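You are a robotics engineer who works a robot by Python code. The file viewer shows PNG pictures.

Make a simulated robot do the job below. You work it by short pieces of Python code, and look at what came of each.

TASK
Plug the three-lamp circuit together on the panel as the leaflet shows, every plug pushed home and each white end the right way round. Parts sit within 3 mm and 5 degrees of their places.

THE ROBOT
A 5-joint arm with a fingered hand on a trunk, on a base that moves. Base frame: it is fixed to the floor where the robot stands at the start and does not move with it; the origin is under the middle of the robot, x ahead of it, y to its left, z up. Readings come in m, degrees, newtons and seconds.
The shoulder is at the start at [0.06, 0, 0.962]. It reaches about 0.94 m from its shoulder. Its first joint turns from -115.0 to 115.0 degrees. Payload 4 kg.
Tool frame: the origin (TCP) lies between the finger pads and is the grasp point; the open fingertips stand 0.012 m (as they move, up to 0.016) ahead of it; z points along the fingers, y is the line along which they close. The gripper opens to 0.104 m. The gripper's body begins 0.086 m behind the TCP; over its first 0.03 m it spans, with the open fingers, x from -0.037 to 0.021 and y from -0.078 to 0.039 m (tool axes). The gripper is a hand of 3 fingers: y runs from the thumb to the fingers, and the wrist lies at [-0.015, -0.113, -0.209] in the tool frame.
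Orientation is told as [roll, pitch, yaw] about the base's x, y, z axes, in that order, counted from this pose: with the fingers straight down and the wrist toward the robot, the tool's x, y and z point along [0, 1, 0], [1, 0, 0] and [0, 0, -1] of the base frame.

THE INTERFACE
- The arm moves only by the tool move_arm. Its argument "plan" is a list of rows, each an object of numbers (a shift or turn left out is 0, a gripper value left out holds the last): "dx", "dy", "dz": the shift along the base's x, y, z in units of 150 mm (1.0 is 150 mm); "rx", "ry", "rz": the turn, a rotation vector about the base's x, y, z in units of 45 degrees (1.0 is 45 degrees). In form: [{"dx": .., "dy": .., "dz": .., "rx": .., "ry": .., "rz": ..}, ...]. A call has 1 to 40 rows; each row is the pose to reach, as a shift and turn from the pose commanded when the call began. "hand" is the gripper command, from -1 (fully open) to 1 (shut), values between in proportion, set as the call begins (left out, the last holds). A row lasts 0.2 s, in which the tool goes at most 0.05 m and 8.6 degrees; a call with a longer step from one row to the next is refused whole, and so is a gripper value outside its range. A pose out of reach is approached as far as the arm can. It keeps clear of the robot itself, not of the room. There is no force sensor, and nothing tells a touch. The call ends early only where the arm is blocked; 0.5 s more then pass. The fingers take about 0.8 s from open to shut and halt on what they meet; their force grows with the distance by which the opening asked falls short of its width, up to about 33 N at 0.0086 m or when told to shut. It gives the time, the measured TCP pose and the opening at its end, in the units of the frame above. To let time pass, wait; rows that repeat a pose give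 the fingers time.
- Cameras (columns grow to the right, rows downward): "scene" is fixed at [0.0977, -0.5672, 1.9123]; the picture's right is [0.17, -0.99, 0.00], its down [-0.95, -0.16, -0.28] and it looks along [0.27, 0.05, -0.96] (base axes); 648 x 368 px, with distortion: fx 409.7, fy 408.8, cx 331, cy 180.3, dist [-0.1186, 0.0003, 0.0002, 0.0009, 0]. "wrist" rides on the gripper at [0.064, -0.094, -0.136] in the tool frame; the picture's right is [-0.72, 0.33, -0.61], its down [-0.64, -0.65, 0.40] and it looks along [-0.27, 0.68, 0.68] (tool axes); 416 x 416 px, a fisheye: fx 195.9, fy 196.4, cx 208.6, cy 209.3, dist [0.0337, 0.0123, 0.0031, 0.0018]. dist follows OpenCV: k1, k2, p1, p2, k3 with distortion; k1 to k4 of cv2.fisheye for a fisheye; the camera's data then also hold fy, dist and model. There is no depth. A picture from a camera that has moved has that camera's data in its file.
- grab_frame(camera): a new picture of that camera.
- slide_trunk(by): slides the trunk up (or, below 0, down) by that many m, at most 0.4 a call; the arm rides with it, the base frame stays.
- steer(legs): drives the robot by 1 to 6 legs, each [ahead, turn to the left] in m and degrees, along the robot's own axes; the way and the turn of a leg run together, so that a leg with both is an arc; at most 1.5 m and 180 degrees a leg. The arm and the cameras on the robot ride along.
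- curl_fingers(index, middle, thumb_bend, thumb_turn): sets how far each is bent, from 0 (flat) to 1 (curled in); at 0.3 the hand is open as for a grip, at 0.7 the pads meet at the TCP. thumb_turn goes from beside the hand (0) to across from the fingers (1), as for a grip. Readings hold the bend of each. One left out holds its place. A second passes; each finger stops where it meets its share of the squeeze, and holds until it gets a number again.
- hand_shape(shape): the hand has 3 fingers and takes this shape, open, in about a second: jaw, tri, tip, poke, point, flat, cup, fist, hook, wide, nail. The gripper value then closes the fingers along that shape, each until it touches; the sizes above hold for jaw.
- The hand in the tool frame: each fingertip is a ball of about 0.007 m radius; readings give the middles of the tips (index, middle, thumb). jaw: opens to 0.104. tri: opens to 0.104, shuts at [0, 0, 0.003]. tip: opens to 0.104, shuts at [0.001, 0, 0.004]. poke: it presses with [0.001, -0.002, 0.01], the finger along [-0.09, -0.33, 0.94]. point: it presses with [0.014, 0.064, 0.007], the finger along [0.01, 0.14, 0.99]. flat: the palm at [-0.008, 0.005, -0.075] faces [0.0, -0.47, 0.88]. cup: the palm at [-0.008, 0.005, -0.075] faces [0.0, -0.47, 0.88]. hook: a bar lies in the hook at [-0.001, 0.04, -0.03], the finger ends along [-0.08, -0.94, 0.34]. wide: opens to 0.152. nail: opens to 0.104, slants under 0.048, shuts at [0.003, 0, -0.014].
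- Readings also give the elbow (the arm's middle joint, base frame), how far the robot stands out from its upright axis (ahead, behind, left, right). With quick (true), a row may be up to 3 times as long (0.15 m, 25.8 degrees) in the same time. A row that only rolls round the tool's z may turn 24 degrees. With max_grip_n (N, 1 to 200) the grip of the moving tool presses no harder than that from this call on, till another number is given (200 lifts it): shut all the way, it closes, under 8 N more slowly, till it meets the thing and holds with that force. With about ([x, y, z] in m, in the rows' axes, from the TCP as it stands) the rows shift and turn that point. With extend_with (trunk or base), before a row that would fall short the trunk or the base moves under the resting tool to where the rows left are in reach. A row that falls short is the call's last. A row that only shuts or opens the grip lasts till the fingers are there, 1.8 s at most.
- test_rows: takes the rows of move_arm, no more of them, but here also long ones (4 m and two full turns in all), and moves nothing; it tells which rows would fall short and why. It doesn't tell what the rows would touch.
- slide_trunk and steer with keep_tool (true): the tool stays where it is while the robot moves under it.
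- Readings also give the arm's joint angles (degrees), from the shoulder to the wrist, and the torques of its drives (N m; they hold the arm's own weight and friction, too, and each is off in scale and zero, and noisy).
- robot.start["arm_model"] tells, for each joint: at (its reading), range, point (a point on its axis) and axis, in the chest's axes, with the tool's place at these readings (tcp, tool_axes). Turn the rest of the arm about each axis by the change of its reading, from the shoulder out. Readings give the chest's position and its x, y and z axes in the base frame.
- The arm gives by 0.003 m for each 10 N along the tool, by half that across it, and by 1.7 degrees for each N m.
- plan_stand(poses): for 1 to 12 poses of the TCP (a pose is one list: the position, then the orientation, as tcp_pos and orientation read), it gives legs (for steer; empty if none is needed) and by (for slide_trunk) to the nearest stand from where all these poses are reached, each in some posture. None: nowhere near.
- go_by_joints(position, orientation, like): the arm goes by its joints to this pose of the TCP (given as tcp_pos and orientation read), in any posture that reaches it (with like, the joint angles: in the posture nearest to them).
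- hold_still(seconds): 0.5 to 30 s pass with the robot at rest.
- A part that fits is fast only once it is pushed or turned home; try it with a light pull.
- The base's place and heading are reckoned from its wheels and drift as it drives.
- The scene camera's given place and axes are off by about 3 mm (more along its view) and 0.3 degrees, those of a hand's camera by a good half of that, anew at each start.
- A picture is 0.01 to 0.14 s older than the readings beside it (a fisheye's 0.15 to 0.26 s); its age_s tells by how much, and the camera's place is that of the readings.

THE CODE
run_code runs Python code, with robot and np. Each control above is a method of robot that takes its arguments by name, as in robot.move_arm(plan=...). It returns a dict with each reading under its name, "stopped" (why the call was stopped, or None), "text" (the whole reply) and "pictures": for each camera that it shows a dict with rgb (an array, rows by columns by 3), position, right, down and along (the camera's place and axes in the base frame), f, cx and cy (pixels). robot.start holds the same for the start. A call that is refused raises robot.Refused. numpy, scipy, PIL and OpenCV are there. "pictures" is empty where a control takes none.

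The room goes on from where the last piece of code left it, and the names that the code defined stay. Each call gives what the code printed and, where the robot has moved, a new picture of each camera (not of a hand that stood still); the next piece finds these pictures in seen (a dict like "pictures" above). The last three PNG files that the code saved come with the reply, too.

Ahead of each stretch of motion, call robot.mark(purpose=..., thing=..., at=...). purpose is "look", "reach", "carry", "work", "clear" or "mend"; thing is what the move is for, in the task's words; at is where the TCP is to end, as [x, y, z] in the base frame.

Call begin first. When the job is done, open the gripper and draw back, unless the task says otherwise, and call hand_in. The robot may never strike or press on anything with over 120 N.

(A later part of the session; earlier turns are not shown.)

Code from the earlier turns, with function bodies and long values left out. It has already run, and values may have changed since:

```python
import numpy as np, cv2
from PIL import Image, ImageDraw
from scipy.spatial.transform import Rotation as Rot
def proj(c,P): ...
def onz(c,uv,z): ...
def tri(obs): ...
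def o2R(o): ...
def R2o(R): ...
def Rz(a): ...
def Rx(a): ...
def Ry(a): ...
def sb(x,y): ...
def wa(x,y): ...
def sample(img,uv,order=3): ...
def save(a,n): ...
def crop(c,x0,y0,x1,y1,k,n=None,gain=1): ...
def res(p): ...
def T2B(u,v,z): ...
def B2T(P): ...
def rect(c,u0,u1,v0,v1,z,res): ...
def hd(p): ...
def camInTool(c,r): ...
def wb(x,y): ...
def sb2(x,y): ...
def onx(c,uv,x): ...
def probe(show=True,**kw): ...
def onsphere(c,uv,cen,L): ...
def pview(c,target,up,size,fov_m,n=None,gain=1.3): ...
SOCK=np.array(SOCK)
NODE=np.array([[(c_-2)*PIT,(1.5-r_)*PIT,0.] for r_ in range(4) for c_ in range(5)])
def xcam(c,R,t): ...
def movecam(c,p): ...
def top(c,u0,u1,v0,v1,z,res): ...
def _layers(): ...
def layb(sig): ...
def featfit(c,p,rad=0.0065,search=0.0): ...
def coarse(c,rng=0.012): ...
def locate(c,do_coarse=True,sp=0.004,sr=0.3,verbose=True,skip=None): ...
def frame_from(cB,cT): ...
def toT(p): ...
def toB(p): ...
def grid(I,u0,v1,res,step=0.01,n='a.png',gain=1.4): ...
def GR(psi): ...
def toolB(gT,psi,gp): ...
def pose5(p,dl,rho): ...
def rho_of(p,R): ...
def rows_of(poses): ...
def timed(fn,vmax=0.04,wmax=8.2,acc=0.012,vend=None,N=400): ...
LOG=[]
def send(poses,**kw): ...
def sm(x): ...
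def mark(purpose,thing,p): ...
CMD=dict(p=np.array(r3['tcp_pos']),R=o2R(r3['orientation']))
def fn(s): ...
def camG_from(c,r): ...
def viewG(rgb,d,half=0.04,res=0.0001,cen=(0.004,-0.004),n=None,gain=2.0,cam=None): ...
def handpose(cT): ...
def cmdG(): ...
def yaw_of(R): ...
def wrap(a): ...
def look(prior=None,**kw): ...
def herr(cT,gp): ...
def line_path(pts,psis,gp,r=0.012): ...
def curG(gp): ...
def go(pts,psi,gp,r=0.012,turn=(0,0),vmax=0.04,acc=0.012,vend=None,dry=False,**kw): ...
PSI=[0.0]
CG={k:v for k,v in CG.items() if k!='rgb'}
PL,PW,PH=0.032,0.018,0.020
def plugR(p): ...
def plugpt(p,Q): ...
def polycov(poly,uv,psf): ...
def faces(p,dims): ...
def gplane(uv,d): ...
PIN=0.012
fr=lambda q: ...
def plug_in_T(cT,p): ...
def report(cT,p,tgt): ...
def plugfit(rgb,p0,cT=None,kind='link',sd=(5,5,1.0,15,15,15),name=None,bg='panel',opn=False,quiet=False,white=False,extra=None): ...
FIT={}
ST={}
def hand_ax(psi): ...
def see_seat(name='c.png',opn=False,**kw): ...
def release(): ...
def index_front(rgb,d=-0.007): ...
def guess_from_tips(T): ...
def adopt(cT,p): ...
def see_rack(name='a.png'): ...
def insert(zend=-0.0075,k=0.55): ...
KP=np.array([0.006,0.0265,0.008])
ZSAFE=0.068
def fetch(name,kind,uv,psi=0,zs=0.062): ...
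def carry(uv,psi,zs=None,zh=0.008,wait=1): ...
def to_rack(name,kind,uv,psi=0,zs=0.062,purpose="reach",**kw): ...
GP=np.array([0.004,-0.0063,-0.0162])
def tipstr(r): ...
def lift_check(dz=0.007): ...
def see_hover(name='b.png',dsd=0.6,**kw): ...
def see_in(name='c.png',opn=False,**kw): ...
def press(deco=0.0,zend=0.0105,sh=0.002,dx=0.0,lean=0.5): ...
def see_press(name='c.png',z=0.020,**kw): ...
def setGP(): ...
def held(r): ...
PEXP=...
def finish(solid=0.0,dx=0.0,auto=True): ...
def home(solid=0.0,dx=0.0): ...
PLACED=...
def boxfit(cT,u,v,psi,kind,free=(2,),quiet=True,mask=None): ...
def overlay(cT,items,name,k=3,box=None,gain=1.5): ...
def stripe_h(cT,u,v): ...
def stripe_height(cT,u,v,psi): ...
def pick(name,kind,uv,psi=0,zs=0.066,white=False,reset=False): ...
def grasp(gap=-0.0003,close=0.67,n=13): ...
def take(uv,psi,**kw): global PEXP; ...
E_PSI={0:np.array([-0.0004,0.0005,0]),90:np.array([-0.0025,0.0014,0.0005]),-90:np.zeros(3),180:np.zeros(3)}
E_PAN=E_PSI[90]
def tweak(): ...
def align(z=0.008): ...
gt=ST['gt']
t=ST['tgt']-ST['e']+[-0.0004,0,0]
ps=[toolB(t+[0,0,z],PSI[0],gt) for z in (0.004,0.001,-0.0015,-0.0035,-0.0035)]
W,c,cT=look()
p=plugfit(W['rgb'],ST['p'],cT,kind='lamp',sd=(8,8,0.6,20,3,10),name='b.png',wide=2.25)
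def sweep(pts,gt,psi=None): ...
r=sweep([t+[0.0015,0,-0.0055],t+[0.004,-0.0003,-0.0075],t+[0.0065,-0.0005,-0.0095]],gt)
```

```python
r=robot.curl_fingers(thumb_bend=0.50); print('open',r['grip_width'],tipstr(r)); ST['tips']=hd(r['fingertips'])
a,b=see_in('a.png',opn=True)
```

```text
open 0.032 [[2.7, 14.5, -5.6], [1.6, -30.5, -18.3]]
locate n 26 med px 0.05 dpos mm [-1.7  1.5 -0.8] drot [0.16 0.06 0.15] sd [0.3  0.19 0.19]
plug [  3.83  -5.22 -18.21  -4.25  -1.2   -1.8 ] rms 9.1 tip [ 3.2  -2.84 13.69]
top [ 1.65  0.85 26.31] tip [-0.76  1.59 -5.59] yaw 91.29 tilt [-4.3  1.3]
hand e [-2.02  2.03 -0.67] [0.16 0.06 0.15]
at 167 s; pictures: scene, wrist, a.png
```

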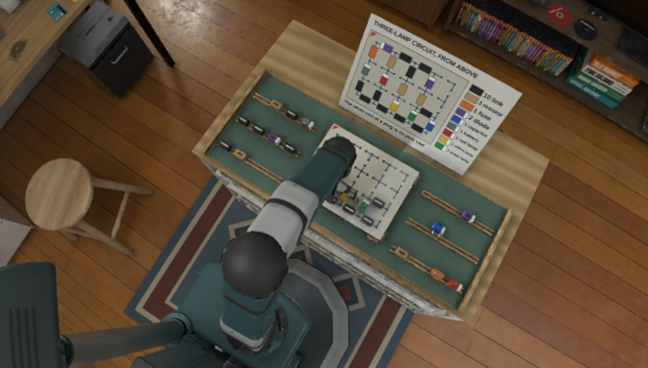

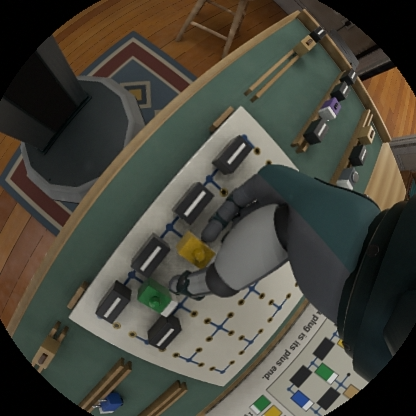

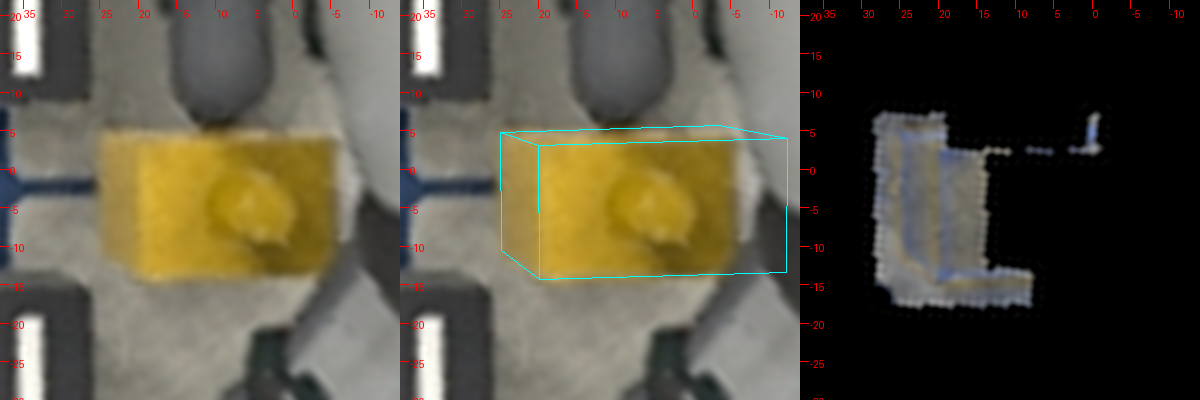

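```python
ST['e']=np.array([-0.0018,0.002,0.])
ST['solid']=0.0075; KP[1]=0.0265+0.6*(ST['tips'][0][1]-0.0135)
r=press(deco=0.0075,zend=0.0105+0.0075,dx=0.003)
a=see_press()
```

```text
t 169.5 rows 12 read-cmd mm [-3.7  0.6 10.6] deg [ 0.4 -0.   0.1] j [1.6, 13.3, 0.0, 116.0, 0.0, 50.4, -89.1]
press [[5.6, 11.1, -13.8], [2.1, -29.9, -18.6]] dtq [ 1.6  7.4  0.2  5.3 -0.  -0.4 -0.1]
locate n 26 med px 0.07 dpos mm [-3.5  0.5  4. ] drot [ 0.43 -0.04  0.02] sd [0.29 0.21 0.18]
plug [ 3.35 22.18 15.66  1.21 -2.68  0.47] rms 6.7 tip [ 1.86 21.5  47.62]
top [ 1.29  0.49 18.77] tip [  1.99   2.23 -13.18] yaw 89.54 tilt [1.3 3.1]
hand e [-3.4  2.8  8.4] [ 0.43 -0.04  0.02] KP [-3.6 -2.2 26.4] top z by parallax 24.6
at 170 s; pictures: scene, wrist, c.png
```

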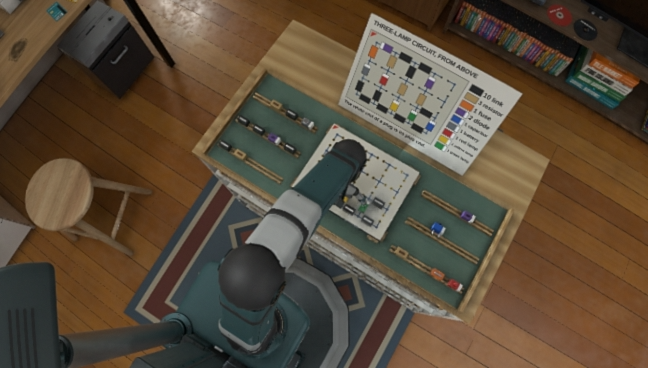

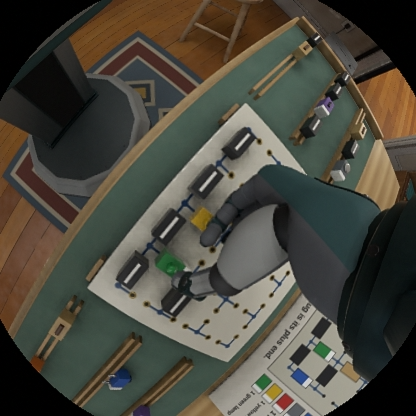

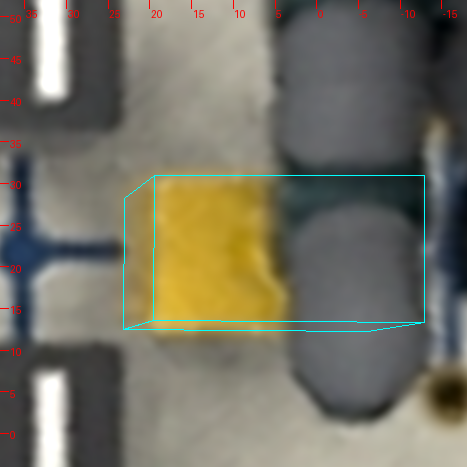

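```python
PLACED.append(('lamp',0,-57,90))
def insert(zend=-0.0085,k=0.6):
    gt=ST['gt']; t=ST['tgt']-ST['e']; p0,_=curG(gt)
    up=-Rz(ST['dyaw'])@ST['lean']*k; up[2]=0
    z0=(p0-t)[2]
    mark("work",ST['name']+" (plug in)",toolB(t+up+[0,0,zend],PSI[0]+ST['dyaw'],gt)[0])
    z1=min(z0-0.001,0.0075) if np.linalg.norm((p0-t)[:2])<0.004 else min(z0,0.009)
    pts=[t+[0,0,z1],t+[0,0,-0.003],t+up*0.3+[0,0,-0.005],t+up+[0,0,zend]]
    Q,L=line_path([p0]+pts,None,gt,0.002); l1=np.linalg.norm(pts[0]-p0); ps0=PSI[0]; ps1=ps0+ST['dyaw']
    def fn(s):
        l=s*L[-1]; return toolB(np.array([np.interp(l,L,Q[:,k]) for k in range(3)]),ps0+(ps1-ps0)*np.clip(l/l1,0,1),gt)
    n1=int(np.ceil(max(l1/0.005,abs(ST['dyaw'])/6,1))); s1=l1/L[-1]; n2=int(np.ceil((L[-1]-l1)/0.0036))
    ps=[fn(s) for s in np.r_[np.linspace(0,s1,n1+1)[1:],np.linspace(s1,1,n2+1)[1:]]]
    r=send(ps+[ps[-1]]); PSI[0]=ps1; ST['tips']=hd(r['fingertips'])
    print('insert',r['grip_width'],np.round(ST['tips'][[0,2]]*1e3,1).tolist(),'dtq',np.round(np.array(r['joint torques'])-ST['tq'],1))
    return r
def take(uv,psi,n=9,zh=0.011,**kw):
    global PEXP,E_PAN
    E_PAN=E_PSI[psi]
    r=grasp(n=n); r=lift_check()
    if not held(r): return False
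    ST['dexp']=ST['pl'][2]+0.5; PEXP=np.array([ST['pl'][0]+0.3,ST['pl'][1]+0.8,ST['dexp'],ST['pl'][3]*0.4+5,-1.5,0.5])
    r=carry(uv,psi,wait=0,zh=zh,**kw); p=see_hover()
    ok=FIT['rms']<9 and abs(p[3])<15 and abs(p[5])<12 and r['grip_width']>0.014 and ST['ch']['nf']>=10
    print('hover ok',ok); return ok
def finish(solid=0.0,dx=0.0,auto=True):
    tweak(); r=insert(); a,b=see_in('a.png')
    X,Hh=hand_ax(ST['psi1'])
    ok=abs(b@X)<0.002 and abs(b@Hh)<0.0015 and a[2]<0.0285 and FIT['rms']<10 and abs(a@Hh)<0.004
    print('pins in',ok)
    if ok and auto: return home(solid,dx)
    return False
E_PSI[90]=np.array([-0.0018,0.0016,0.0003])
ok=pick('link','link',(-205,-20))
```

```text
t 172.8 rows 16 read-cmd mm [ 0.5 -0.1  3.6] deg [-0.1  -0.08 -0.04] j [-18.3, 28.5, 0.0, 95.0, 0.0, 56.6, 20.9]
tips 0.029 [[4.1, 13.3, -6.3], [2.1, -29.9, -18.6]]
plug [ 5.36 -8.59 15.16  0.03  0.07  0.4 ] rms 7.4 tip [ 5.4  -8.61 47.16]
plug minus expected [1.36 0.55 0.56 0.03 0.07 0.4 ]
e by plug [ 1.36 -0.55  0.56]
rack ok True fingers ok True
at 173 s; pictures: scene, wrist, a.png
```

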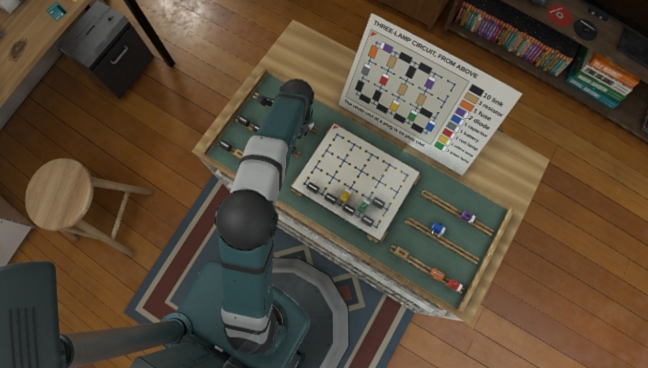

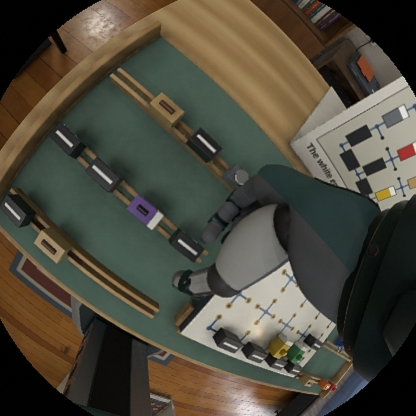

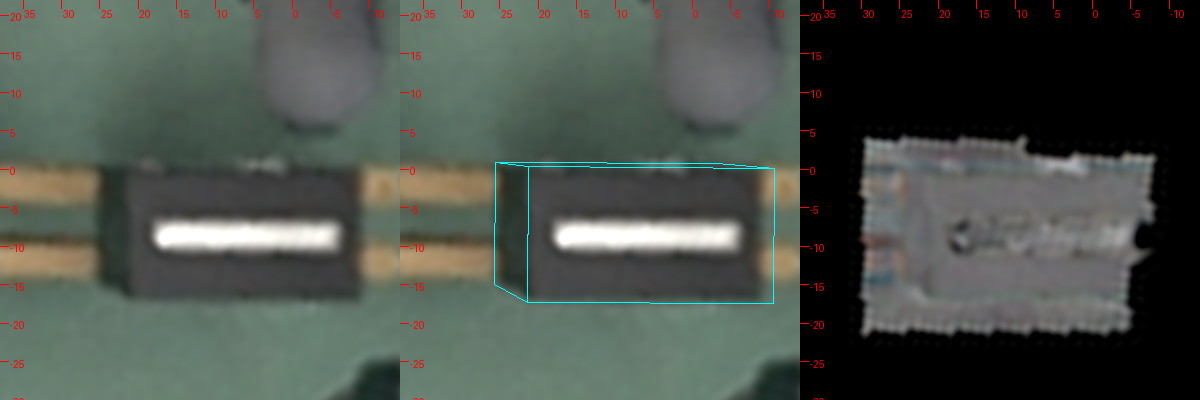

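```python
W,c,cT=look(do_coarse=False,sp=0.002,sr=0.15)
def wire(cT,items,name,box,k=8,gain=1.3,z=0.02):
    x0,y0,x1,y1=box; J=crop(cT['rgb'],x0,y0,x1,y1,k,None,gain); J2=J.copy(); D=ImageDraw.Draw(J2)
    for kind,u,v,psi in items:
        V=boxfit(cT,u,v,psi,kind)+[0,0,z-0.02]; q=(proj(cT,V)-[x0,y0]+.5)*k
        D.line([tuple(a) for a in q[[0,1,2,3,0]]],fill='cyan')
        for i in range(4): D.line([tuple(q[i]),tuple(q[i+4])],fill='magenta')
    K=Image.new('RGB',(J.width,J.height*2)); K.paste(J,(0,0)); K.paste(J2,(0,J.height)); K.save(name)
wire(cT,PLACED,'b.png',(205,322,330,382))
```

```text
locate: few features 1
Traceback (most recent call last):
  File "code102", line 9, in <module>
    wire(cT,PLACED,'b.png',(205,322,330,382))
    ~~~~^^^^^^^^^^^^^^^^^^^^^^^^^^^^^^^^^^^^^
  File "code102", line 3, in wire
    x0,y0,x1,y1=box; J=crop(cT['rgb'],x0,y0,x1,y1,k,None,gain); J2=J.copy(); D=ImageDraw.Draw(J2)
                            ~~^^^^^^^
TypeError: 'NoneType' object is not subscriptable
at 173 s; pictures: none, as the robot has not moved
```

```python
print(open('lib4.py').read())
wire(c,PLACED,'b.png',(205,322,330,382))
```

```text
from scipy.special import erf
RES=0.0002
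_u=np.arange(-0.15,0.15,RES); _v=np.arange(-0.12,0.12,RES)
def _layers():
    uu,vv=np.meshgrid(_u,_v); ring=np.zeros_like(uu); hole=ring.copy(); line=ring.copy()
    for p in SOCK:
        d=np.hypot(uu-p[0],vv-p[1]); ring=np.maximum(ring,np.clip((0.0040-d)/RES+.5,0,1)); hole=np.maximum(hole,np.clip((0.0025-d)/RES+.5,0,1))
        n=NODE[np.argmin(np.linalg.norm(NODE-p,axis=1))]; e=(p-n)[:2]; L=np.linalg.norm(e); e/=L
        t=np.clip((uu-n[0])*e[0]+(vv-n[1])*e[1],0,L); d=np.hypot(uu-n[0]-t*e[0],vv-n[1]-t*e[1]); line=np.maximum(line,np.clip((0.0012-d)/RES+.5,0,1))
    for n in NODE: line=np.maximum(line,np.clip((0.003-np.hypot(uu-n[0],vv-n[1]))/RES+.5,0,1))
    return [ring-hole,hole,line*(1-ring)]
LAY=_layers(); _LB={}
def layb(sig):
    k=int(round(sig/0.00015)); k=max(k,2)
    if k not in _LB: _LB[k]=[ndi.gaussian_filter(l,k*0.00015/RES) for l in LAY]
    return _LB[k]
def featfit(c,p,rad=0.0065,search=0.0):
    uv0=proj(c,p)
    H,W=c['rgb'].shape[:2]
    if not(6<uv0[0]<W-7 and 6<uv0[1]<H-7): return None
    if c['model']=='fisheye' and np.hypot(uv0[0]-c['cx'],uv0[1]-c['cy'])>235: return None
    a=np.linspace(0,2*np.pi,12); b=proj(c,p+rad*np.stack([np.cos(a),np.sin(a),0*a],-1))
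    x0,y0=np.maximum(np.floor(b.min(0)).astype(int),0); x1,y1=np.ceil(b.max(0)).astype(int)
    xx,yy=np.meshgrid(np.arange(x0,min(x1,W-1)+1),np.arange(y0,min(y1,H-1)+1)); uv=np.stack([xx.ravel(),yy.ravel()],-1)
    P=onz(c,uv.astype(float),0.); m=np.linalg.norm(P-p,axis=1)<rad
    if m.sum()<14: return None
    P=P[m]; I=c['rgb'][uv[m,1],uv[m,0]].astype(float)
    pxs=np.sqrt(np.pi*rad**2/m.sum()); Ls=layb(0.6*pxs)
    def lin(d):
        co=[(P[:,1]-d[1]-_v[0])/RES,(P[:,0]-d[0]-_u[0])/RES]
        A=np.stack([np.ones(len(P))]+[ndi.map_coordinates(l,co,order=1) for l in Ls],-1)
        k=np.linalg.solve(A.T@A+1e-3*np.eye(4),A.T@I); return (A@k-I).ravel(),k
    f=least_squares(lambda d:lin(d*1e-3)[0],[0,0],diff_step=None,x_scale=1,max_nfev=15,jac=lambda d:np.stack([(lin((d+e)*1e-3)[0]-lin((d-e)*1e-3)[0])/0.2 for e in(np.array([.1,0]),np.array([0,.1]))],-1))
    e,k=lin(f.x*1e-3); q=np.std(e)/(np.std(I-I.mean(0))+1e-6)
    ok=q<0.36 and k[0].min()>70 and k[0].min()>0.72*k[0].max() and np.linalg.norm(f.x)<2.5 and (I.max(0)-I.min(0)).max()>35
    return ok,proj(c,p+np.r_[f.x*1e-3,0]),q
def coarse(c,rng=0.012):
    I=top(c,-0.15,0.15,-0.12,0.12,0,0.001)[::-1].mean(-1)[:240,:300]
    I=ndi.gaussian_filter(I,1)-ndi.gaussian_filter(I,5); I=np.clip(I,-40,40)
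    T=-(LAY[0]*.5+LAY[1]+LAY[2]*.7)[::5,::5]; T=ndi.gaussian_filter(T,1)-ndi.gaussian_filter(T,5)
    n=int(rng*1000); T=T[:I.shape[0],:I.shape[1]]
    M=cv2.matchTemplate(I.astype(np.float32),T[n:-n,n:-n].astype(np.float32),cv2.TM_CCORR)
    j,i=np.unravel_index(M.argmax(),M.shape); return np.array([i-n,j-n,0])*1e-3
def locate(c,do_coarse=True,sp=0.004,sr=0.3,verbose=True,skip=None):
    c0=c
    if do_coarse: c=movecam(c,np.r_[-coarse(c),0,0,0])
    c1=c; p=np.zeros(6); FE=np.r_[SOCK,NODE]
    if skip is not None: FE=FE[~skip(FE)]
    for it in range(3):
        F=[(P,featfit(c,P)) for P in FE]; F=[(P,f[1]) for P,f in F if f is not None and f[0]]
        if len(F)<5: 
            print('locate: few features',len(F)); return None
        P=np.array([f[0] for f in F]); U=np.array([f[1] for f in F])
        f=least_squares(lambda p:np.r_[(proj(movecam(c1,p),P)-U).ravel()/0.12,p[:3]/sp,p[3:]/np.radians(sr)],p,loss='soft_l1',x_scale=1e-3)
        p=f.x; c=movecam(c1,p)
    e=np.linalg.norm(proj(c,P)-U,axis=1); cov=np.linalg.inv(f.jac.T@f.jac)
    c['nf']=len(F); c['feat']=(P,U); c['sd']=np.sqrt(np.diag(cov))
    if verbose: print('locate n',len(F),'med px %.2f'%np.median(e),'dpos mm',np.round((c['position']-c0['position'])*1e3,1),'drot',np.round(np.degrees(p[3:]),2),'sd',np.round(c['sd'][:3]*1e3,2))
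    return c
at 173 s; pictures: b.png
```

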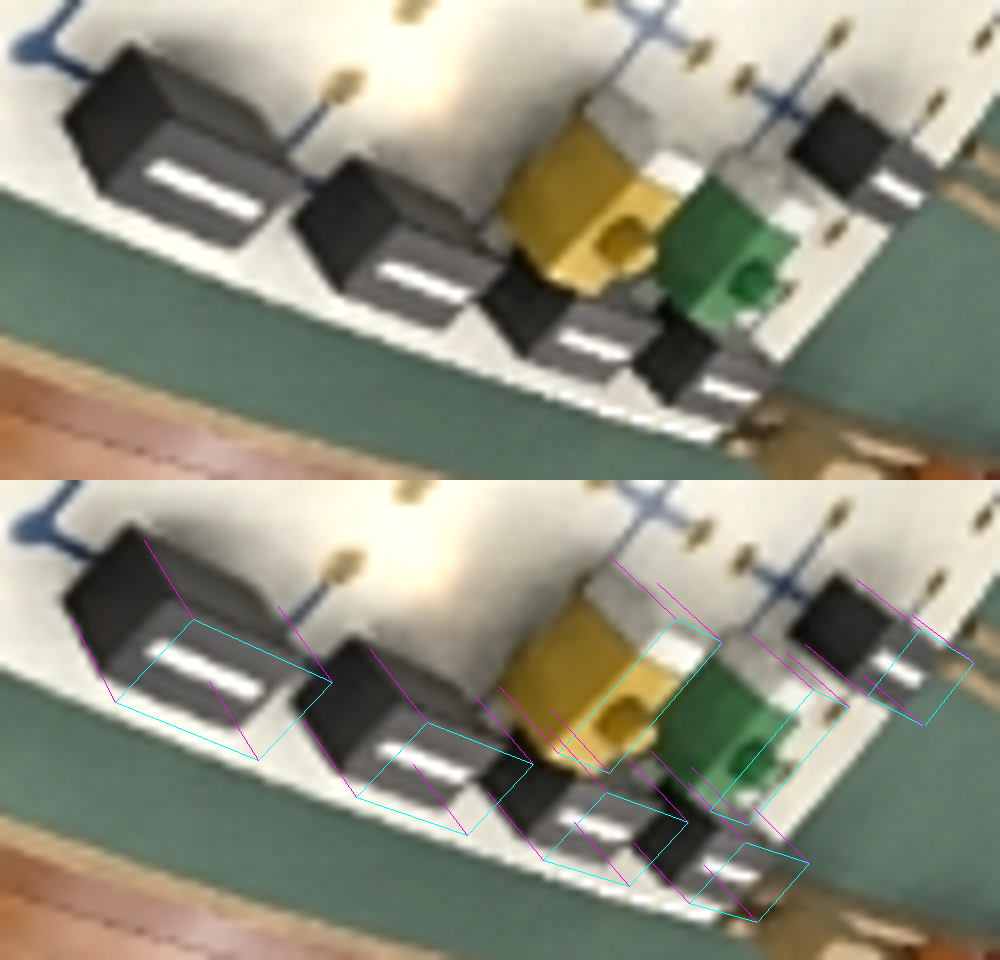

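```python
cT=locate(c,do_coarse=True,sp=0.003,sr=0.5)
if cT is not None: wire(cT,PLACED,'b.png',(205,322,330,382))
I=top(c,-0.15,0.15,-0.12,0.12,0,0.0004); J=Image.fromarray(np.clip(I,0,255).astype(np.uint8)); D=ImageDraw.Draw(J)
for P in np.r_[SOCK,NODE]:
    x,y=(P[0]+0.15)/0.0004,(0.12-P[1])/0.0004; D.ellipse([x-2,y-2,x+2,y+2],fill='red')
J.save('a.png')
```

```text
locate n 24 med px 0.06 dpos mm [ 0.2 -0.8  5.2] drot [ 0.05 -0.14  0.36] sd [0.21 0.53 0.51]
at 173 s; pictures: b.png, a.png
```

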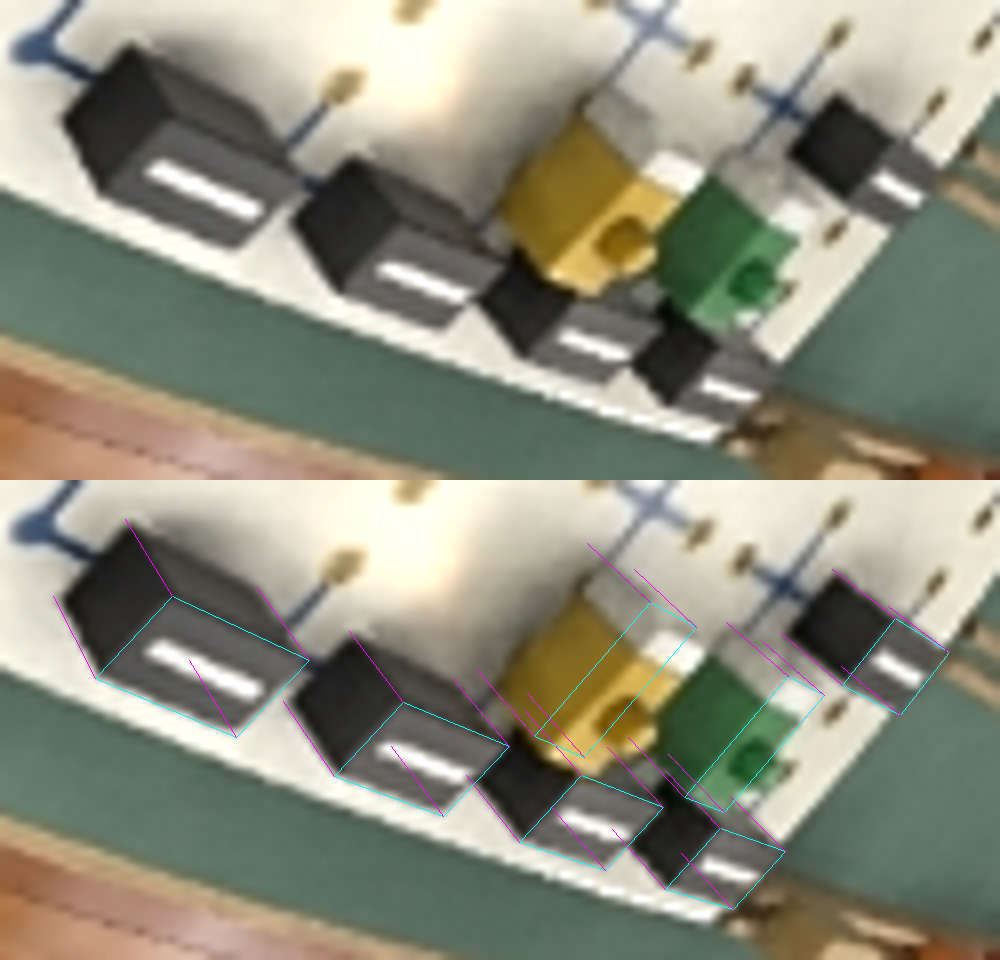

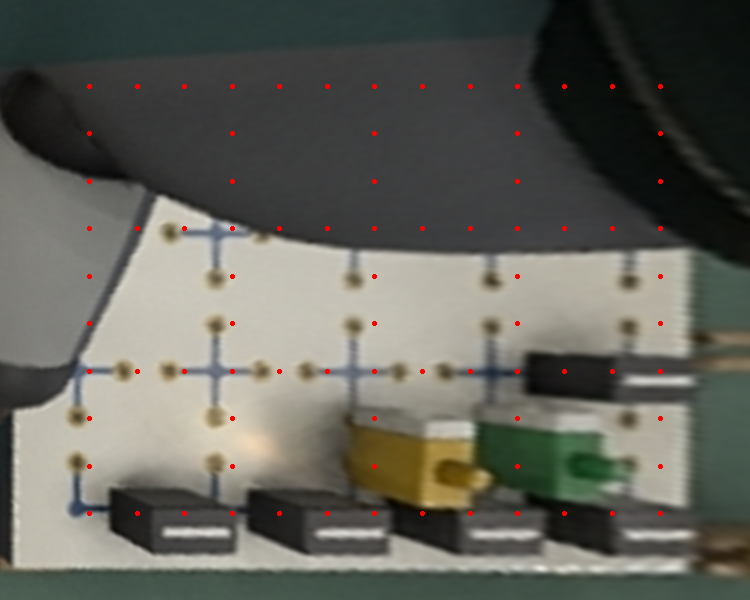

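```python
def topov(cT,items,name,z=0.02,box=(-0.14,0.14,-0.11,0.0),res=0.00025,gain=1.2):
    u0,u1,v0,v1=box
    I=top(cT,u0,u1,v0,v1,z,res); J=Image.fromarray(np.clip(I*gain,0,255).astype(np.uint8)); D=ImageDraw.Draw(J)
    for kind,u,v,psi in items:
        V=boxfit(cT,u,v,psi,kind)[:4]; xy=[((a[0]-u0)/res,(v1-a[1])/res) for a in V]
        for a in xy: D.ellipse([a[0]-2,a[1]-2,a[0]+2,a[1]+2],fill='red')
    J.save(name)
topov(cT,PLACED,'a.png'); print(cT['position'], ST['Wr']['age_s'] if 'age_s' in ST['Wr'] else '')
print(W.keys())
```

```text
[-0.265  -0.0052  0.1935] 0.233
dict_keys(['position', 'right', 'down', 'along', 'f', 'cx', 'cy', 'fy', 'dist', 'model', 'age_s', 'rgb'])
at 173 s; pictures: a.png
```

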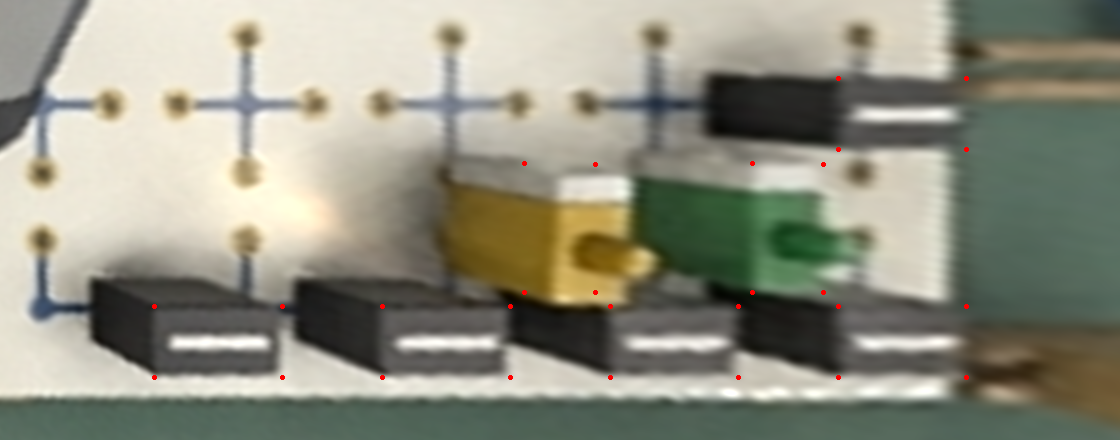

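```python
g=robot.grab_frame(camera='wrist'); print(g.keys()); print(g.get('clock'),LOG[-1][2]['clock'],g['pictures']['wrist']['age_s'])
W2=g['pictures']['wrist']
for Wx in (ST['Wr'],seen['wrist'] if 'wrist' in seen else W,W2):
    R,t=cmdG(); c=xcam(dict(CG,rgb=Wx['rgb']),R.T,-R.T@t); cT=locate(c,do_coarse=True,sp=0.003,sr=0.5); print(Wx['age_s'])
    p=plugfit(Wx['rgb'],ST['pr'],kind='link',bg='rail',opn=True,sd=(8,8,8,0.3,0.3,1.0))
```

```text
dict_keys(['stopped', 'text', 'taken', 'pictures'])
None 172.8 0.233
locate n 24 med px 0.06 dpos mm [ 0.3 -0.8  5.2] drot [ 0.04 -0.14  0.36] sd [0.21 0.53 0.51]
0.233
plug [ 3.28 -9.29 23.58 -0.06  0.4   0.4 ] rms 5.0 tip [ 3.51 -9.26 55.58]
locate n 24 med px 0.06 dpos mm [ 0.3 -0.7  5.2] drot [ 0.04 -0.14  0.35] sd [0.21 0.53 0.51]
0.233
plug [ 3.35 -9.27 23.34 -0.04  0.38  0.41] rms 4.9 tip [ 3.57 -9.25 55.34]
locate n 24 med px 0.06 dpos mm [ 0.2 -0.8  5.2] drot [ 0.05 -0.14  0.36] sd [0.21 0.53 0.51]
0.233
plug [ 3.34 -9.27 23.37 -0.04  0.37  0.42] rms 5.0 tip [ 3.55 -9.25 55.37]
at 173 s; pictures: none, as the robot has not moved
```

```python
print(g['text']); print(g['taken'])
r=LOG[-1][2]; print(r['text'])
print(toT(np.array(r['tcp_pos']))*1e3, toT(CMD['p'])*1e3)
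print(W2['position'], toT(W2['position'])*1e3, c['position']*1e3, cT['position']*1e3)
for nm in ('Wr',): print(ST[nm]['position'])
```

```text
taken

clock: 172.8
tcp_pos: [0.4878, -0.3891, 0.8465]
orientation: [-0.1, 37.1, -22.5]
grip_width: 0.029
shape: fingers
bend: [0.75, 0.93, 0.47, 1.0]
fingertips: [[0.0041, 0.0068, -0.013], [-0.0087, -0.0034, -0.0467], [0.0021, -0.0351, 0.0031]]
joint angles: [-18.3, 28.5, 0.0, 95.0, 0.0, 56.6, 20.9]
joint torques: [0.48, -18.67, -0.42, -5.8, -0.06, -0.12, 0.01]
elbow: [0.196, -0.4068, 1.2419]
joints allow a turn about the tool's z of: [0.0, 0.0]
trunk travel left (down, up): [-0.475, 0.515]
robot x, y, heading: [-0.0527, -0.3818, -19.6]
stands out: [0.598, 0.286, 0.326, 0.326]
chest position: [-0.0517, -0.3822, 0.9662]
chest axes: [[0.9406, -0.3395, -0.0001], [0.3395, 0.9406, -0.0002], [0.0002, 0.0001, 1.0]]
[-200.5497  -10.9404   26.1911] [-201.      -10.8586   22.6051]
[ 0.5181 -0.3321  1.0105] [-264.7955   -4.6507  190.1911] [-265.2256   -4.4243  188.3448] [-264.9763   -5.209   193.5518]
[ 0.5181 -0.3321  1.0105]
at 173 s; pictures: none, as the robot has not moved
```

```python
import time
time.sleep(0.6)
def chk():
    Wx=robot.grab_frame(camera='wrist')['pictures']['wrist']
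    R,t=cmdG(); c=xcam(dict(CG,rgb=Wx['rgb']),R.T,-R.T@t); cT=locate(c,do_coarse=True,sp=0.003,sr=0.5)
    p=plugfit(Wx['rgb'],ST['pr'],kind='link',bg='rail',opn=True,sd=(8,8,8,0.3,0.3,1.0)); return cT,p
cT,p=chk()
if cT['position'][2]>0.192:
    r=robot.hold_still(seconds=0.5); print(r['clock'],toT(np.array(r['tcp_pos']))*1e3)
    cT,p=chk()
```

```text
locate n 24 med px 0.06 dpos mm [ 0.3 -0.8  5.2] drot [ 0.04 -0.14  0.36] sd [0.21 0.53 0.51]
plug [ 3.3  -9.29 23.49 -0.06  0.36  0.42] rms 4.8 tip [ 3.5  -9.25 55.49]
173.3 [-200.5497  -10.9404   26.3911]
locate n 22 med px 0.07 dpos mm [ 0.3 -0.3 -0.8] drot [ 0.09 -0.08  0.07] sd [0.21 0.52 0.48]
plug [ 3.2  -9.61 17.08 -0.02  0.48  0.08] rms 5.4 tip [ 3.47 -9.6  49.08]
at 173 s; pictures: scene, wrist
```

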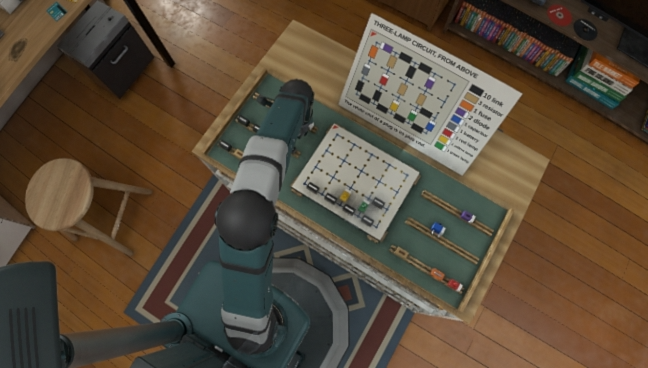

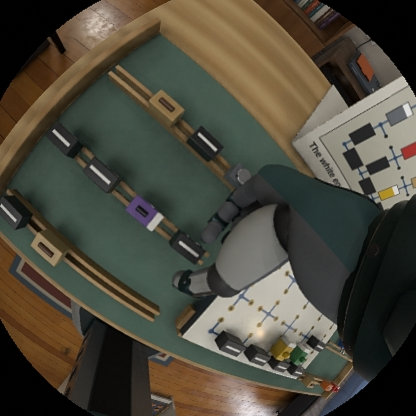

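```python
def settle(ps):
    """ease into the last pose so that the picture taken at the end is not stale"""
    a=ps[-2] if len(ps)>1 else (CMD['p'],CMD['R']); b=ps[-1]
    dv=Rot.from_matrix(b[1]@a[1].T).as_rotvec()
    mix=lambda s:(a[0]+(b[0]-a[0])*s,Rot.from_rotvec(dv*s).as_matrix()@a[1])
    return ps[:-1]+[mix(0.96),mix(0.995),b]
def to_rack(name,kind,uv,psi=0,zs=0.062,purpose="reach",**kw):
    ST.clear(); ST.update(name=name,kind=kind,src=np.array([uv[0]*1e-3,uv[1]*1e-3,0.008]),psi0=psi)
    p,_=curG(GP)
    t=ST['src']+hand_ax(psi)[1]*0.0025
    hov=t+[0,0,0.030]
    mark(purpose,name,toolB(t,psi,GP)[0])
    ps=go([[p[0],p[1],max(zs,p[2]+0.022)],[t[0],t[1],zs],hov],psi,GP,r=[0.012,0.015],turn=(0.015,0.008),dry=True)
    r=send(settle(ps),**kw); PSI[0]=psi
    ST['tips0']=hd(r['fingertips']); print('tips',r['grip_width'],np.round(ST['tips0'][[0,2]]*1e3,1).tolist())
    return r
def carry(uv,psi,zs=None,zh=0.010,wait=0):
    ST['tgt']=np.array([uv[0]*1e-3,uv[1]*1e-3,0]); ST['psi1']=psi; zs=zs or ZSAFE
    gt=plugpt(PEXP,[0,0,PH+PIN]); p,_=curG(gt); t=ST['tgt']-E_PAN+[0,0,zh]; z=zs-0.032
    mark("carry",ST['name'],toolB(t,psi,gt)[0]); ps1=psi+PEXP[5]
    ps=go([[p[0],p[1],z],[t[0],t[1],z],t],ps1,gt,r=[0.022,0.014],turn=(0.03,0.012),vend=lambda rem,m:0.004+0.8*m,dry=True)
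    r=send(settle(ps)); PSI[0]=ps1
    ST['tips']=hd(r['fingertips']); print('carry',r['grip_width'],np.round(ST['tips'][[0,2]]*1e3,1).tolist(),r['joint torques']); ST['tq']=np.array(r['joint torques'])
    return r
def tweak(): ST['e'][1]+=0.0004
def insert(zend=-0.0085,k=0.6):
    gt=ST['gt']; t=ST['tgt']-ST['e']; p0,_=curG(gt)
    up=-Rz(ST['dyaw'])@ST['lean']*k; up[2]=0
    z0=(p0-t)[2]
    mark("work",ST['name']+" (plug in)",toolB(t+up+[0,0,zend],PSI[0]+ST['dyaw'],gt)[0])
    z1=min(z0-0.001,0.0075) if np.linalg.norm((p0-t)[:2])<0.004 else min(z0,0.009)
    pts=[t+[0,0,z1],t+[0,0,-0.003],t+up*0.3+[0,0,-0.005],t+up+[0,0,zend]]
    Q,L=line_path([p0]+pts,None,gt,0.002); l1=np.linalg.norm(pts[0]-p0); ps0=PSI[0]; ps1=ps0+ST['dyaw']
    def fn(s):
        l=s*L[-1]; return toolB(np.array([np.interp(l,L,Q[:,k]) for k in range(3)]),ps0+(ps1-ps0)*np.clip(l/l1,0,1),gt)
    n1=int(np.ceil(max(l1/0.005,abs(ST['dyaw'])/6,1))); s1=l1/L[-1]; n2=int(np.ceil((L[-1]-l1)/0.0036))
    ps=[fn(s) for s in np.r_[np.linspace(0,s1,n1+1)[1:],np.linspace(s1,1,n2+1)[1:]]]
    r=send(settle(ps)); PSI[0]=ps1; ST['tips']=hd(r['fingertips'])
    print('insert',r['grip_width'],np.round(ST['tips'][[0,2]]*1e3,1).tolist(),'dtq',np.round(np.array(r['joint torques'])-ST['tq'],1))
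    return r
def align(z=0.008):
    t=ST['tgt']-ST['e']+[0,0,z]
    ps=go([t],PSI[0]+ST['dyaw'],ST['gt'],acc=0.01,dry=True); r=send(settle(ps)); PSI[0]+=ST['dyaw']
    ST['tips']=hd(r['fingertips']); print(r['grip_width'],tipstr(r))
    W,c,cT=look(); ST['Wh']=W; ST['ch']=cT
    p=plugfit(W['rgb'],ST['p'],cT,kind=ST['kind'],sd=(8,8,0.6,20,3,10),name='b.png',wide=2.25,white=ST.get('white',False)); adopt(cT,p); print(ST['e']*1e3,ST['dyaw'])
def press(deco=0.0,zend=0.0105,sh=0.0035,dx=0.0,lean=0.5,shx=-0.001):
    X,Hh=hand_ax(ST['psi1']); p,_=curG(KP); e=ST['e'].copy(); e[2]=0; t=ST['tgt']-e+X*dx
    o=ST['top'].copy(); o[2]=0; o=X*(o@X)*lean
    mark("work",ST['name']+" (press home)",toolB(t+[0,0,zend],ST['psi1'],KP)[0])
    a=p+Hh*0.0025+[0,0,0.005]; zc=0.034+deco
    pts=[a,[a[0],a[1],max(zc+0.002,a[2]+0.001)],t+o-Hh*0.001+[0,0,zc+0.002]]+([t+o-Hh*0.001+[0,0,0.025+ST.get('solid',0)]] if zend<0.02+ST.get('solid',0) else [])+[t+Hh*(sh-0.001)+X*shx+[0,0,zend]]
    ps=go(pts,ST['psi1'],KP,r=[0.002,0.008,0.007,0.002],turn=(0.02,0.025),acc=0.008,vend=lambda rem,m:0.0045+0.9*np.maximum(rem-0.014-deco,0),dry=True)
    r=send(settle(ps),max_grip_n=200); PSI[0]=ST['psi1']
    print('press',tipstr(r),'dtq',np.round(np.array(r['joint torques'])-ST['tq'],1))
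    return r
p=see_rack()
ok=take((-57,-57),90,n=9,zh=0.010)
```

```text
plug [ 3.8  -9.4  14.81 -0.05  0.37  0.07] rms 6.1 tip [ 4.01 -9.38 46.81]
plug minus expected [-0.2  -0.26  0.21 -0.05  0.37  0.07]
e by plug [-0.2   0.26  0.21]
t 174.5 rows 4 read-cmd mm [-0.5  0.2  4.1] deg [-0.  -0.   0.2] j [-18.5, 30.3, 0.0, 97.6, 0.0, 52.1, 20.9]
down 0.029 [[4.1, 13.3, -6.3], [2.1, -29.9, -18.6]]
grip 0.0177 [[3.0, 13.8, -4.1], [-0.8, -18.0, -8.0]] [0.74, 0.93, 0.64, 1.0]
t 176.8 rows 3 read-cmd mm [-1.4  0.2  3.9] deg [0.1 0.  0.1] j [-18.6, 29.5, 0.0, 97.6, 0.0, 52.9, 21.1]
lift 0.0166 [[2.6, 16.6, -1.6], [0.0, -15.4, -6.1]] [0.73, 0.93, 0.66, 1.0]
plug [  4.58   0.14 -13.73   7.99  -0.78   1.94] rms 5.9 tip [ 4.22 -4.31 17.96]
index pushed 5.9 mm held True
t 180.7 rows 18 read-cmd mm [-0.1  0.6  4.9] deg [-0.08  0.1  -0.06] j [-9.8, 15.3, 0.0, 113.9, 0.0, 50.9, -78.2]
carry 0.0155 [[3.2, 16.2, 0.3], [1.0, -15.4, -6.5]] [-0.18, -13.95, -0.32, -5.68, -0.05, 0.05, 0.1]
locate n 43 med px 0.07 dpos mm [-1.1  2.7 -0.2] drot [-0.08 -0.01  0.03] sd [0.2  0.18 0.22]
guess [  6.5   1.3 -13.2  12.1  -1.    1. ]
plug [  4.93   1.76 -12.81  13.28  -1.71   2.33] rms 4.7 tip [ 4.13 -5.6  18.32]
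top [-4.7   0.02 40.71] tip [2.66 0.84 9.58] yaw 88.20 tilt [13.3  1.5]
e [-1.12  2.48 -0.24] dyaw 1.80
hover ok True
at 181 s; pictures: scene, wrist, a.png, c.png, b.png
```

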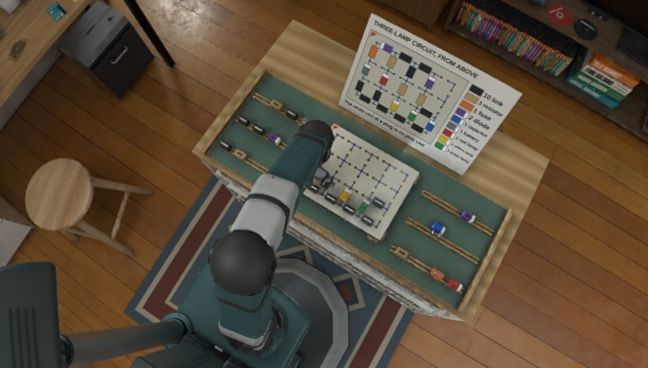

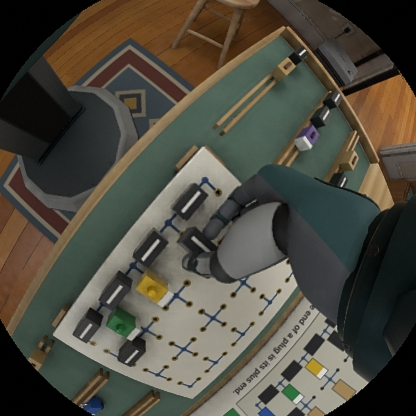

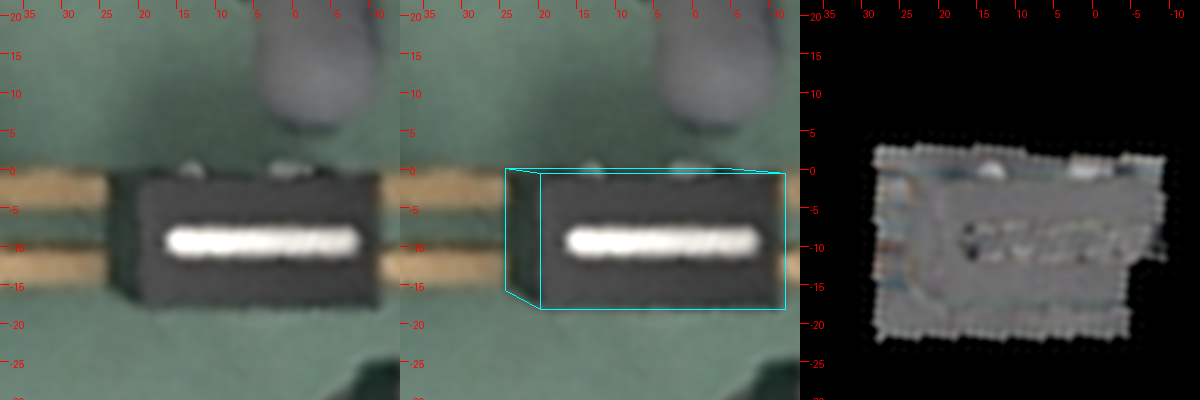

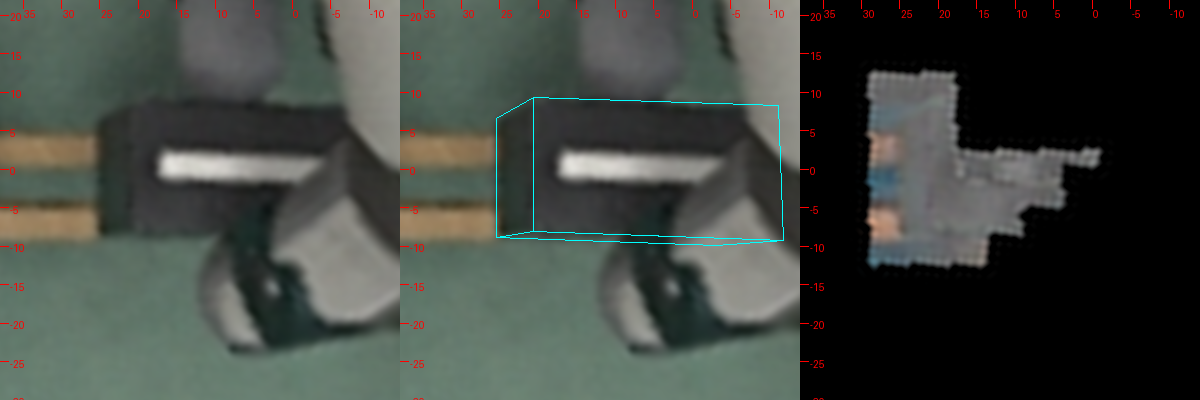

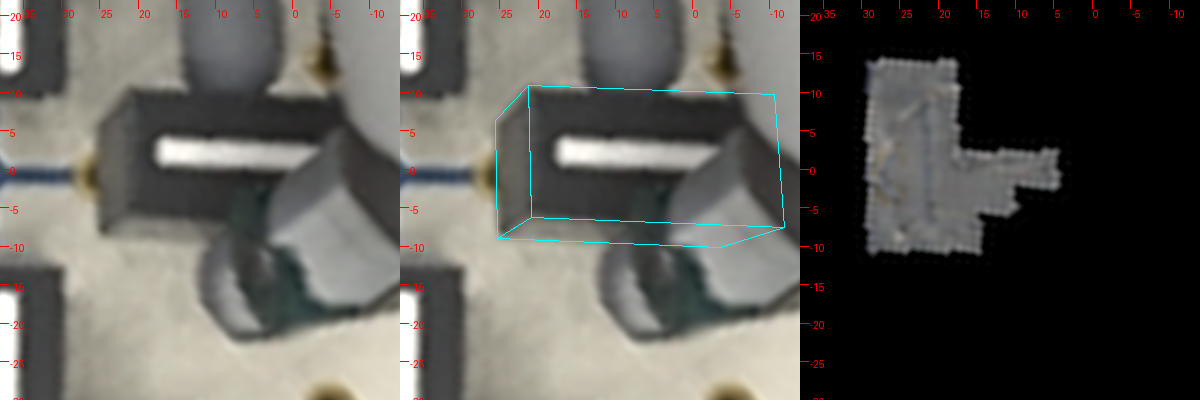

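```python
def finish(solid=0.0,dx=0.0,auto=True,zend=-0.008):
    tweak(); r=insert(zend=zend); a,b=see_in('a.png')
    X,Hh=hand_ax(ST['psi1'])
    ok=abs(b@X)<0.0022 and abs(b@Hh)<0.0016 and a[2]<0.0285 and FIT['rms']<10 and abs(a@Hh)<0.0048
    print('pins in',ok)
    if ok and auto: return home(solid,dx)
    return False
def home(solid=0.0,dx=0.0,extra=0.0):
    r=robot.curl_fingers(thumb_bend=0.50); print('open',r['grip_width'],tipstr(r))
    ST['solid']=solid; KP[1]=0.0265+0.6*(hd(r['fingertips'])[0][1]-0.0135)
    r=press(deco=solid,zend=0.0105+solid-extra,dx=dx)
    a=see_press()
    return True
finish(zend=-0.0075)
```

```text
t 182.8 rows 8 read-cmd mm [-1.7 -0.7  6.2] deg [ 0.08 -0.1   0.16] j [-9.9, 16.6, 0.0, 115.0, 0.0, 48.3, -79.9]
insert 0.0166 [[3.2, 16.3, -2.6], [1.0, -15.0, -6.0]] dtq [ 1.8  3.1  0.1  2.4  0.   0.2 -0.1]
locate n 42 med px 0.06 dpos mm [-4.6  2.6  1.7] drot [ 0.07 -0.01  0.03] sd [0.17 0.17 0.21]
plug [ 1.16 -1.53 -9.71 -3.68  3.85 -0.75] rms 17.6 tip [ 3.32  0.5  22.15]
top [-3.29  3.32 22.51] tip [-5.23  1.12 -9.35] yaw 93.08 tilt [-3.5 -3.9]
hand e [-4.61  2.81  1.74] [ 0.07 -0.01  0.03]
pins in False
at 183 s; pictures: scene, wrist, a.png
```

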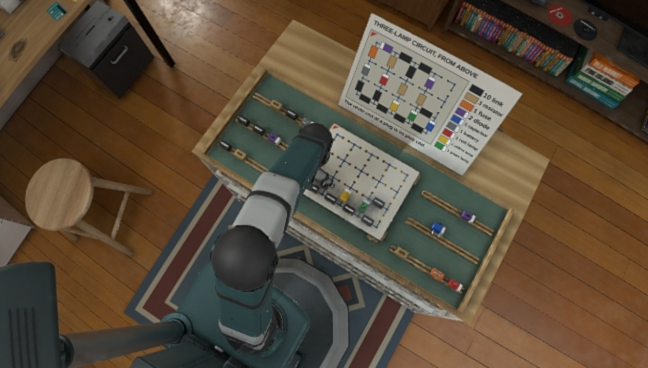

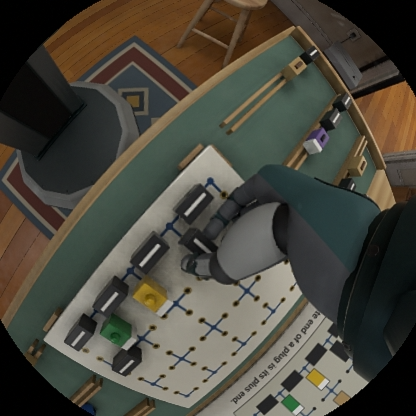

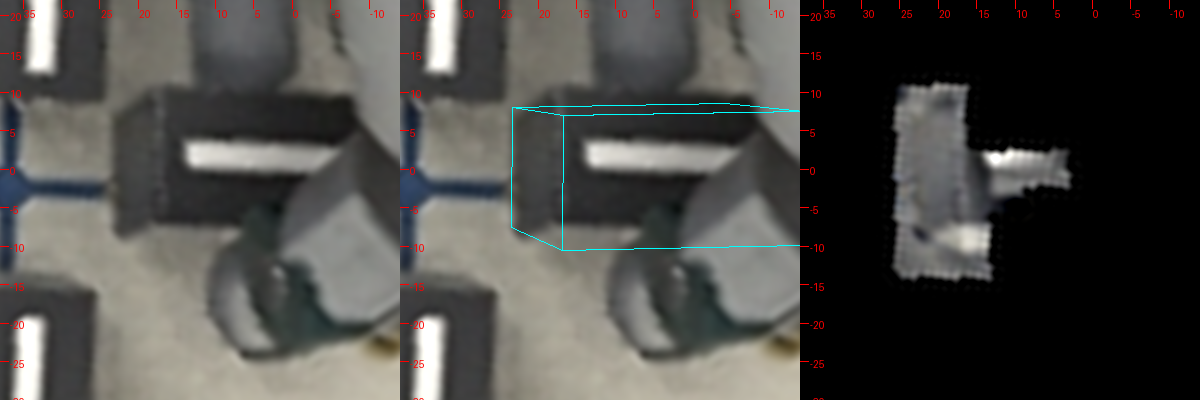

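```python
def see_in(name='c.png',opn=False,fresh=True,**kw):
    if fresh: W,c,cT=look(do_coarse=True); ST['Ws']=W; ST['cs']=cT
    W,cT=ST['Ws'],ST['cs']
    R,t=handpose(cT); g=R.T@(ST['tgt']+[0,0,0.0265]-t)*1e3; rv=np.degrees(Rot.from_matrix(R.T@GR(ST['psi1'])).as_rotvec())
    g1=np.r_[g,rv]; g2=ST['p'].copy(); g2[2]=g[2]; g2[1]-=0.7; g2[3]*=0.7; best=None
    for g0 in ([g1] if opn else [g2,(g1+g2)/2]):
        p=plugfit(W['rgb'],g0,cT,kind=ST['kind'],sd=(8,8,2,15,15,15),opn=opn,white=ST.get('white',False),wide=2.25,quiet=True,**kw)
        if best is None or FIT['rms']<best[0]: best=(FIT['rms'],g0)
        if FIT['rms']<6.5: break
    p=plugfit(W['rgb'],best[1],cT,kind=ST['kind'],sd=(8,8,2,15,15,15),name=name,opn=opn,white=ST.get('white',False),wide=2.25,**kw)
    a,b,y=report(cT,p,ST['tgt']); ee=herr(cT,ST['gt']); print('hand e',np.round(ee[0]*1e3,2),np.round(ee[1],2))
    ST['top']=a-ST['tgt']
    return a-ST['tgt'],b-ST['tgt']
a,b=see_in('a.png',fresh=False)
```

```text
plug [  3.65   1.62 -16.63  10.64   0.95   2.2 ] rms 5.5 tip [ 4.29 -4.28 14.82]
top [-6.33  0.7  29.42] tip [-0.41  0.34 -2.02] yaw 90.12 tilt [10.7 -0.7]
hand e [-4.61  2.81  1.74] [ 0.07 -0.01  0.03]
at 183 s; pictures: a.png
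```

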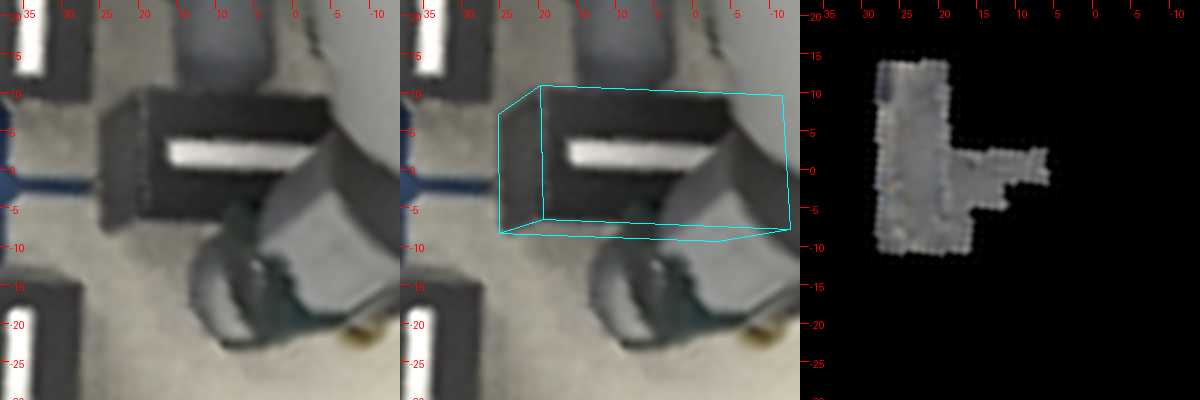

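```python
gt=ST['gt']; q,_=curG(gt)
mark("work","link (plug in)",toolB(q+[0.004,0,-0.001],PSI[0],gt)[0])
ps=[toolB(q+np.array([0.004,0,-0.001])*s,PSI[0],gt) for s in(0.5,1)]
r=send(settle(ps)); ST['tips']=hd(r['fingertips']); print(r['grip_width'],tipstr(r),np.round(np.array(r['joint torques'])-ST['tq'],1))
a,b=see_in('a.png')
```

```text
t 184.0 rows 4 read-cmd mm [-2.9  1.3  6.4] deg [ 0.08  0.   -0.14] j [-9.4, 16.7, 0.0, 115.2, 0.0, 48.1, -80.3]
0.0184 [[2.8, 17.3, -3.0], [1.3, -16.4, -7.7]] [ 3.7  2.1  0.1  2.2  0.   0.5 -0.2]
locate n 41 med px 0.07 dpos mm [-5.   2.8  1.6] drot [ 0.08 -0.02 -0.04] sd [0.16 0.16 0.2 ]
plug [  3.5    0.67 -16.04   2.3    1.2    1.31] rms 5.3 tip [ 4.18 -0.6  15.93]
top [-1.7   1.15 27.74] tip [-0.39  0.56 -4.22] yaw 90.95 tilt [ 2.3 -1.1]
hand e [-4.92  3.07  1.65] [ 0.08 -0.02 -0.04]
at 184 s; pictures: scene, wrist, a.png
```

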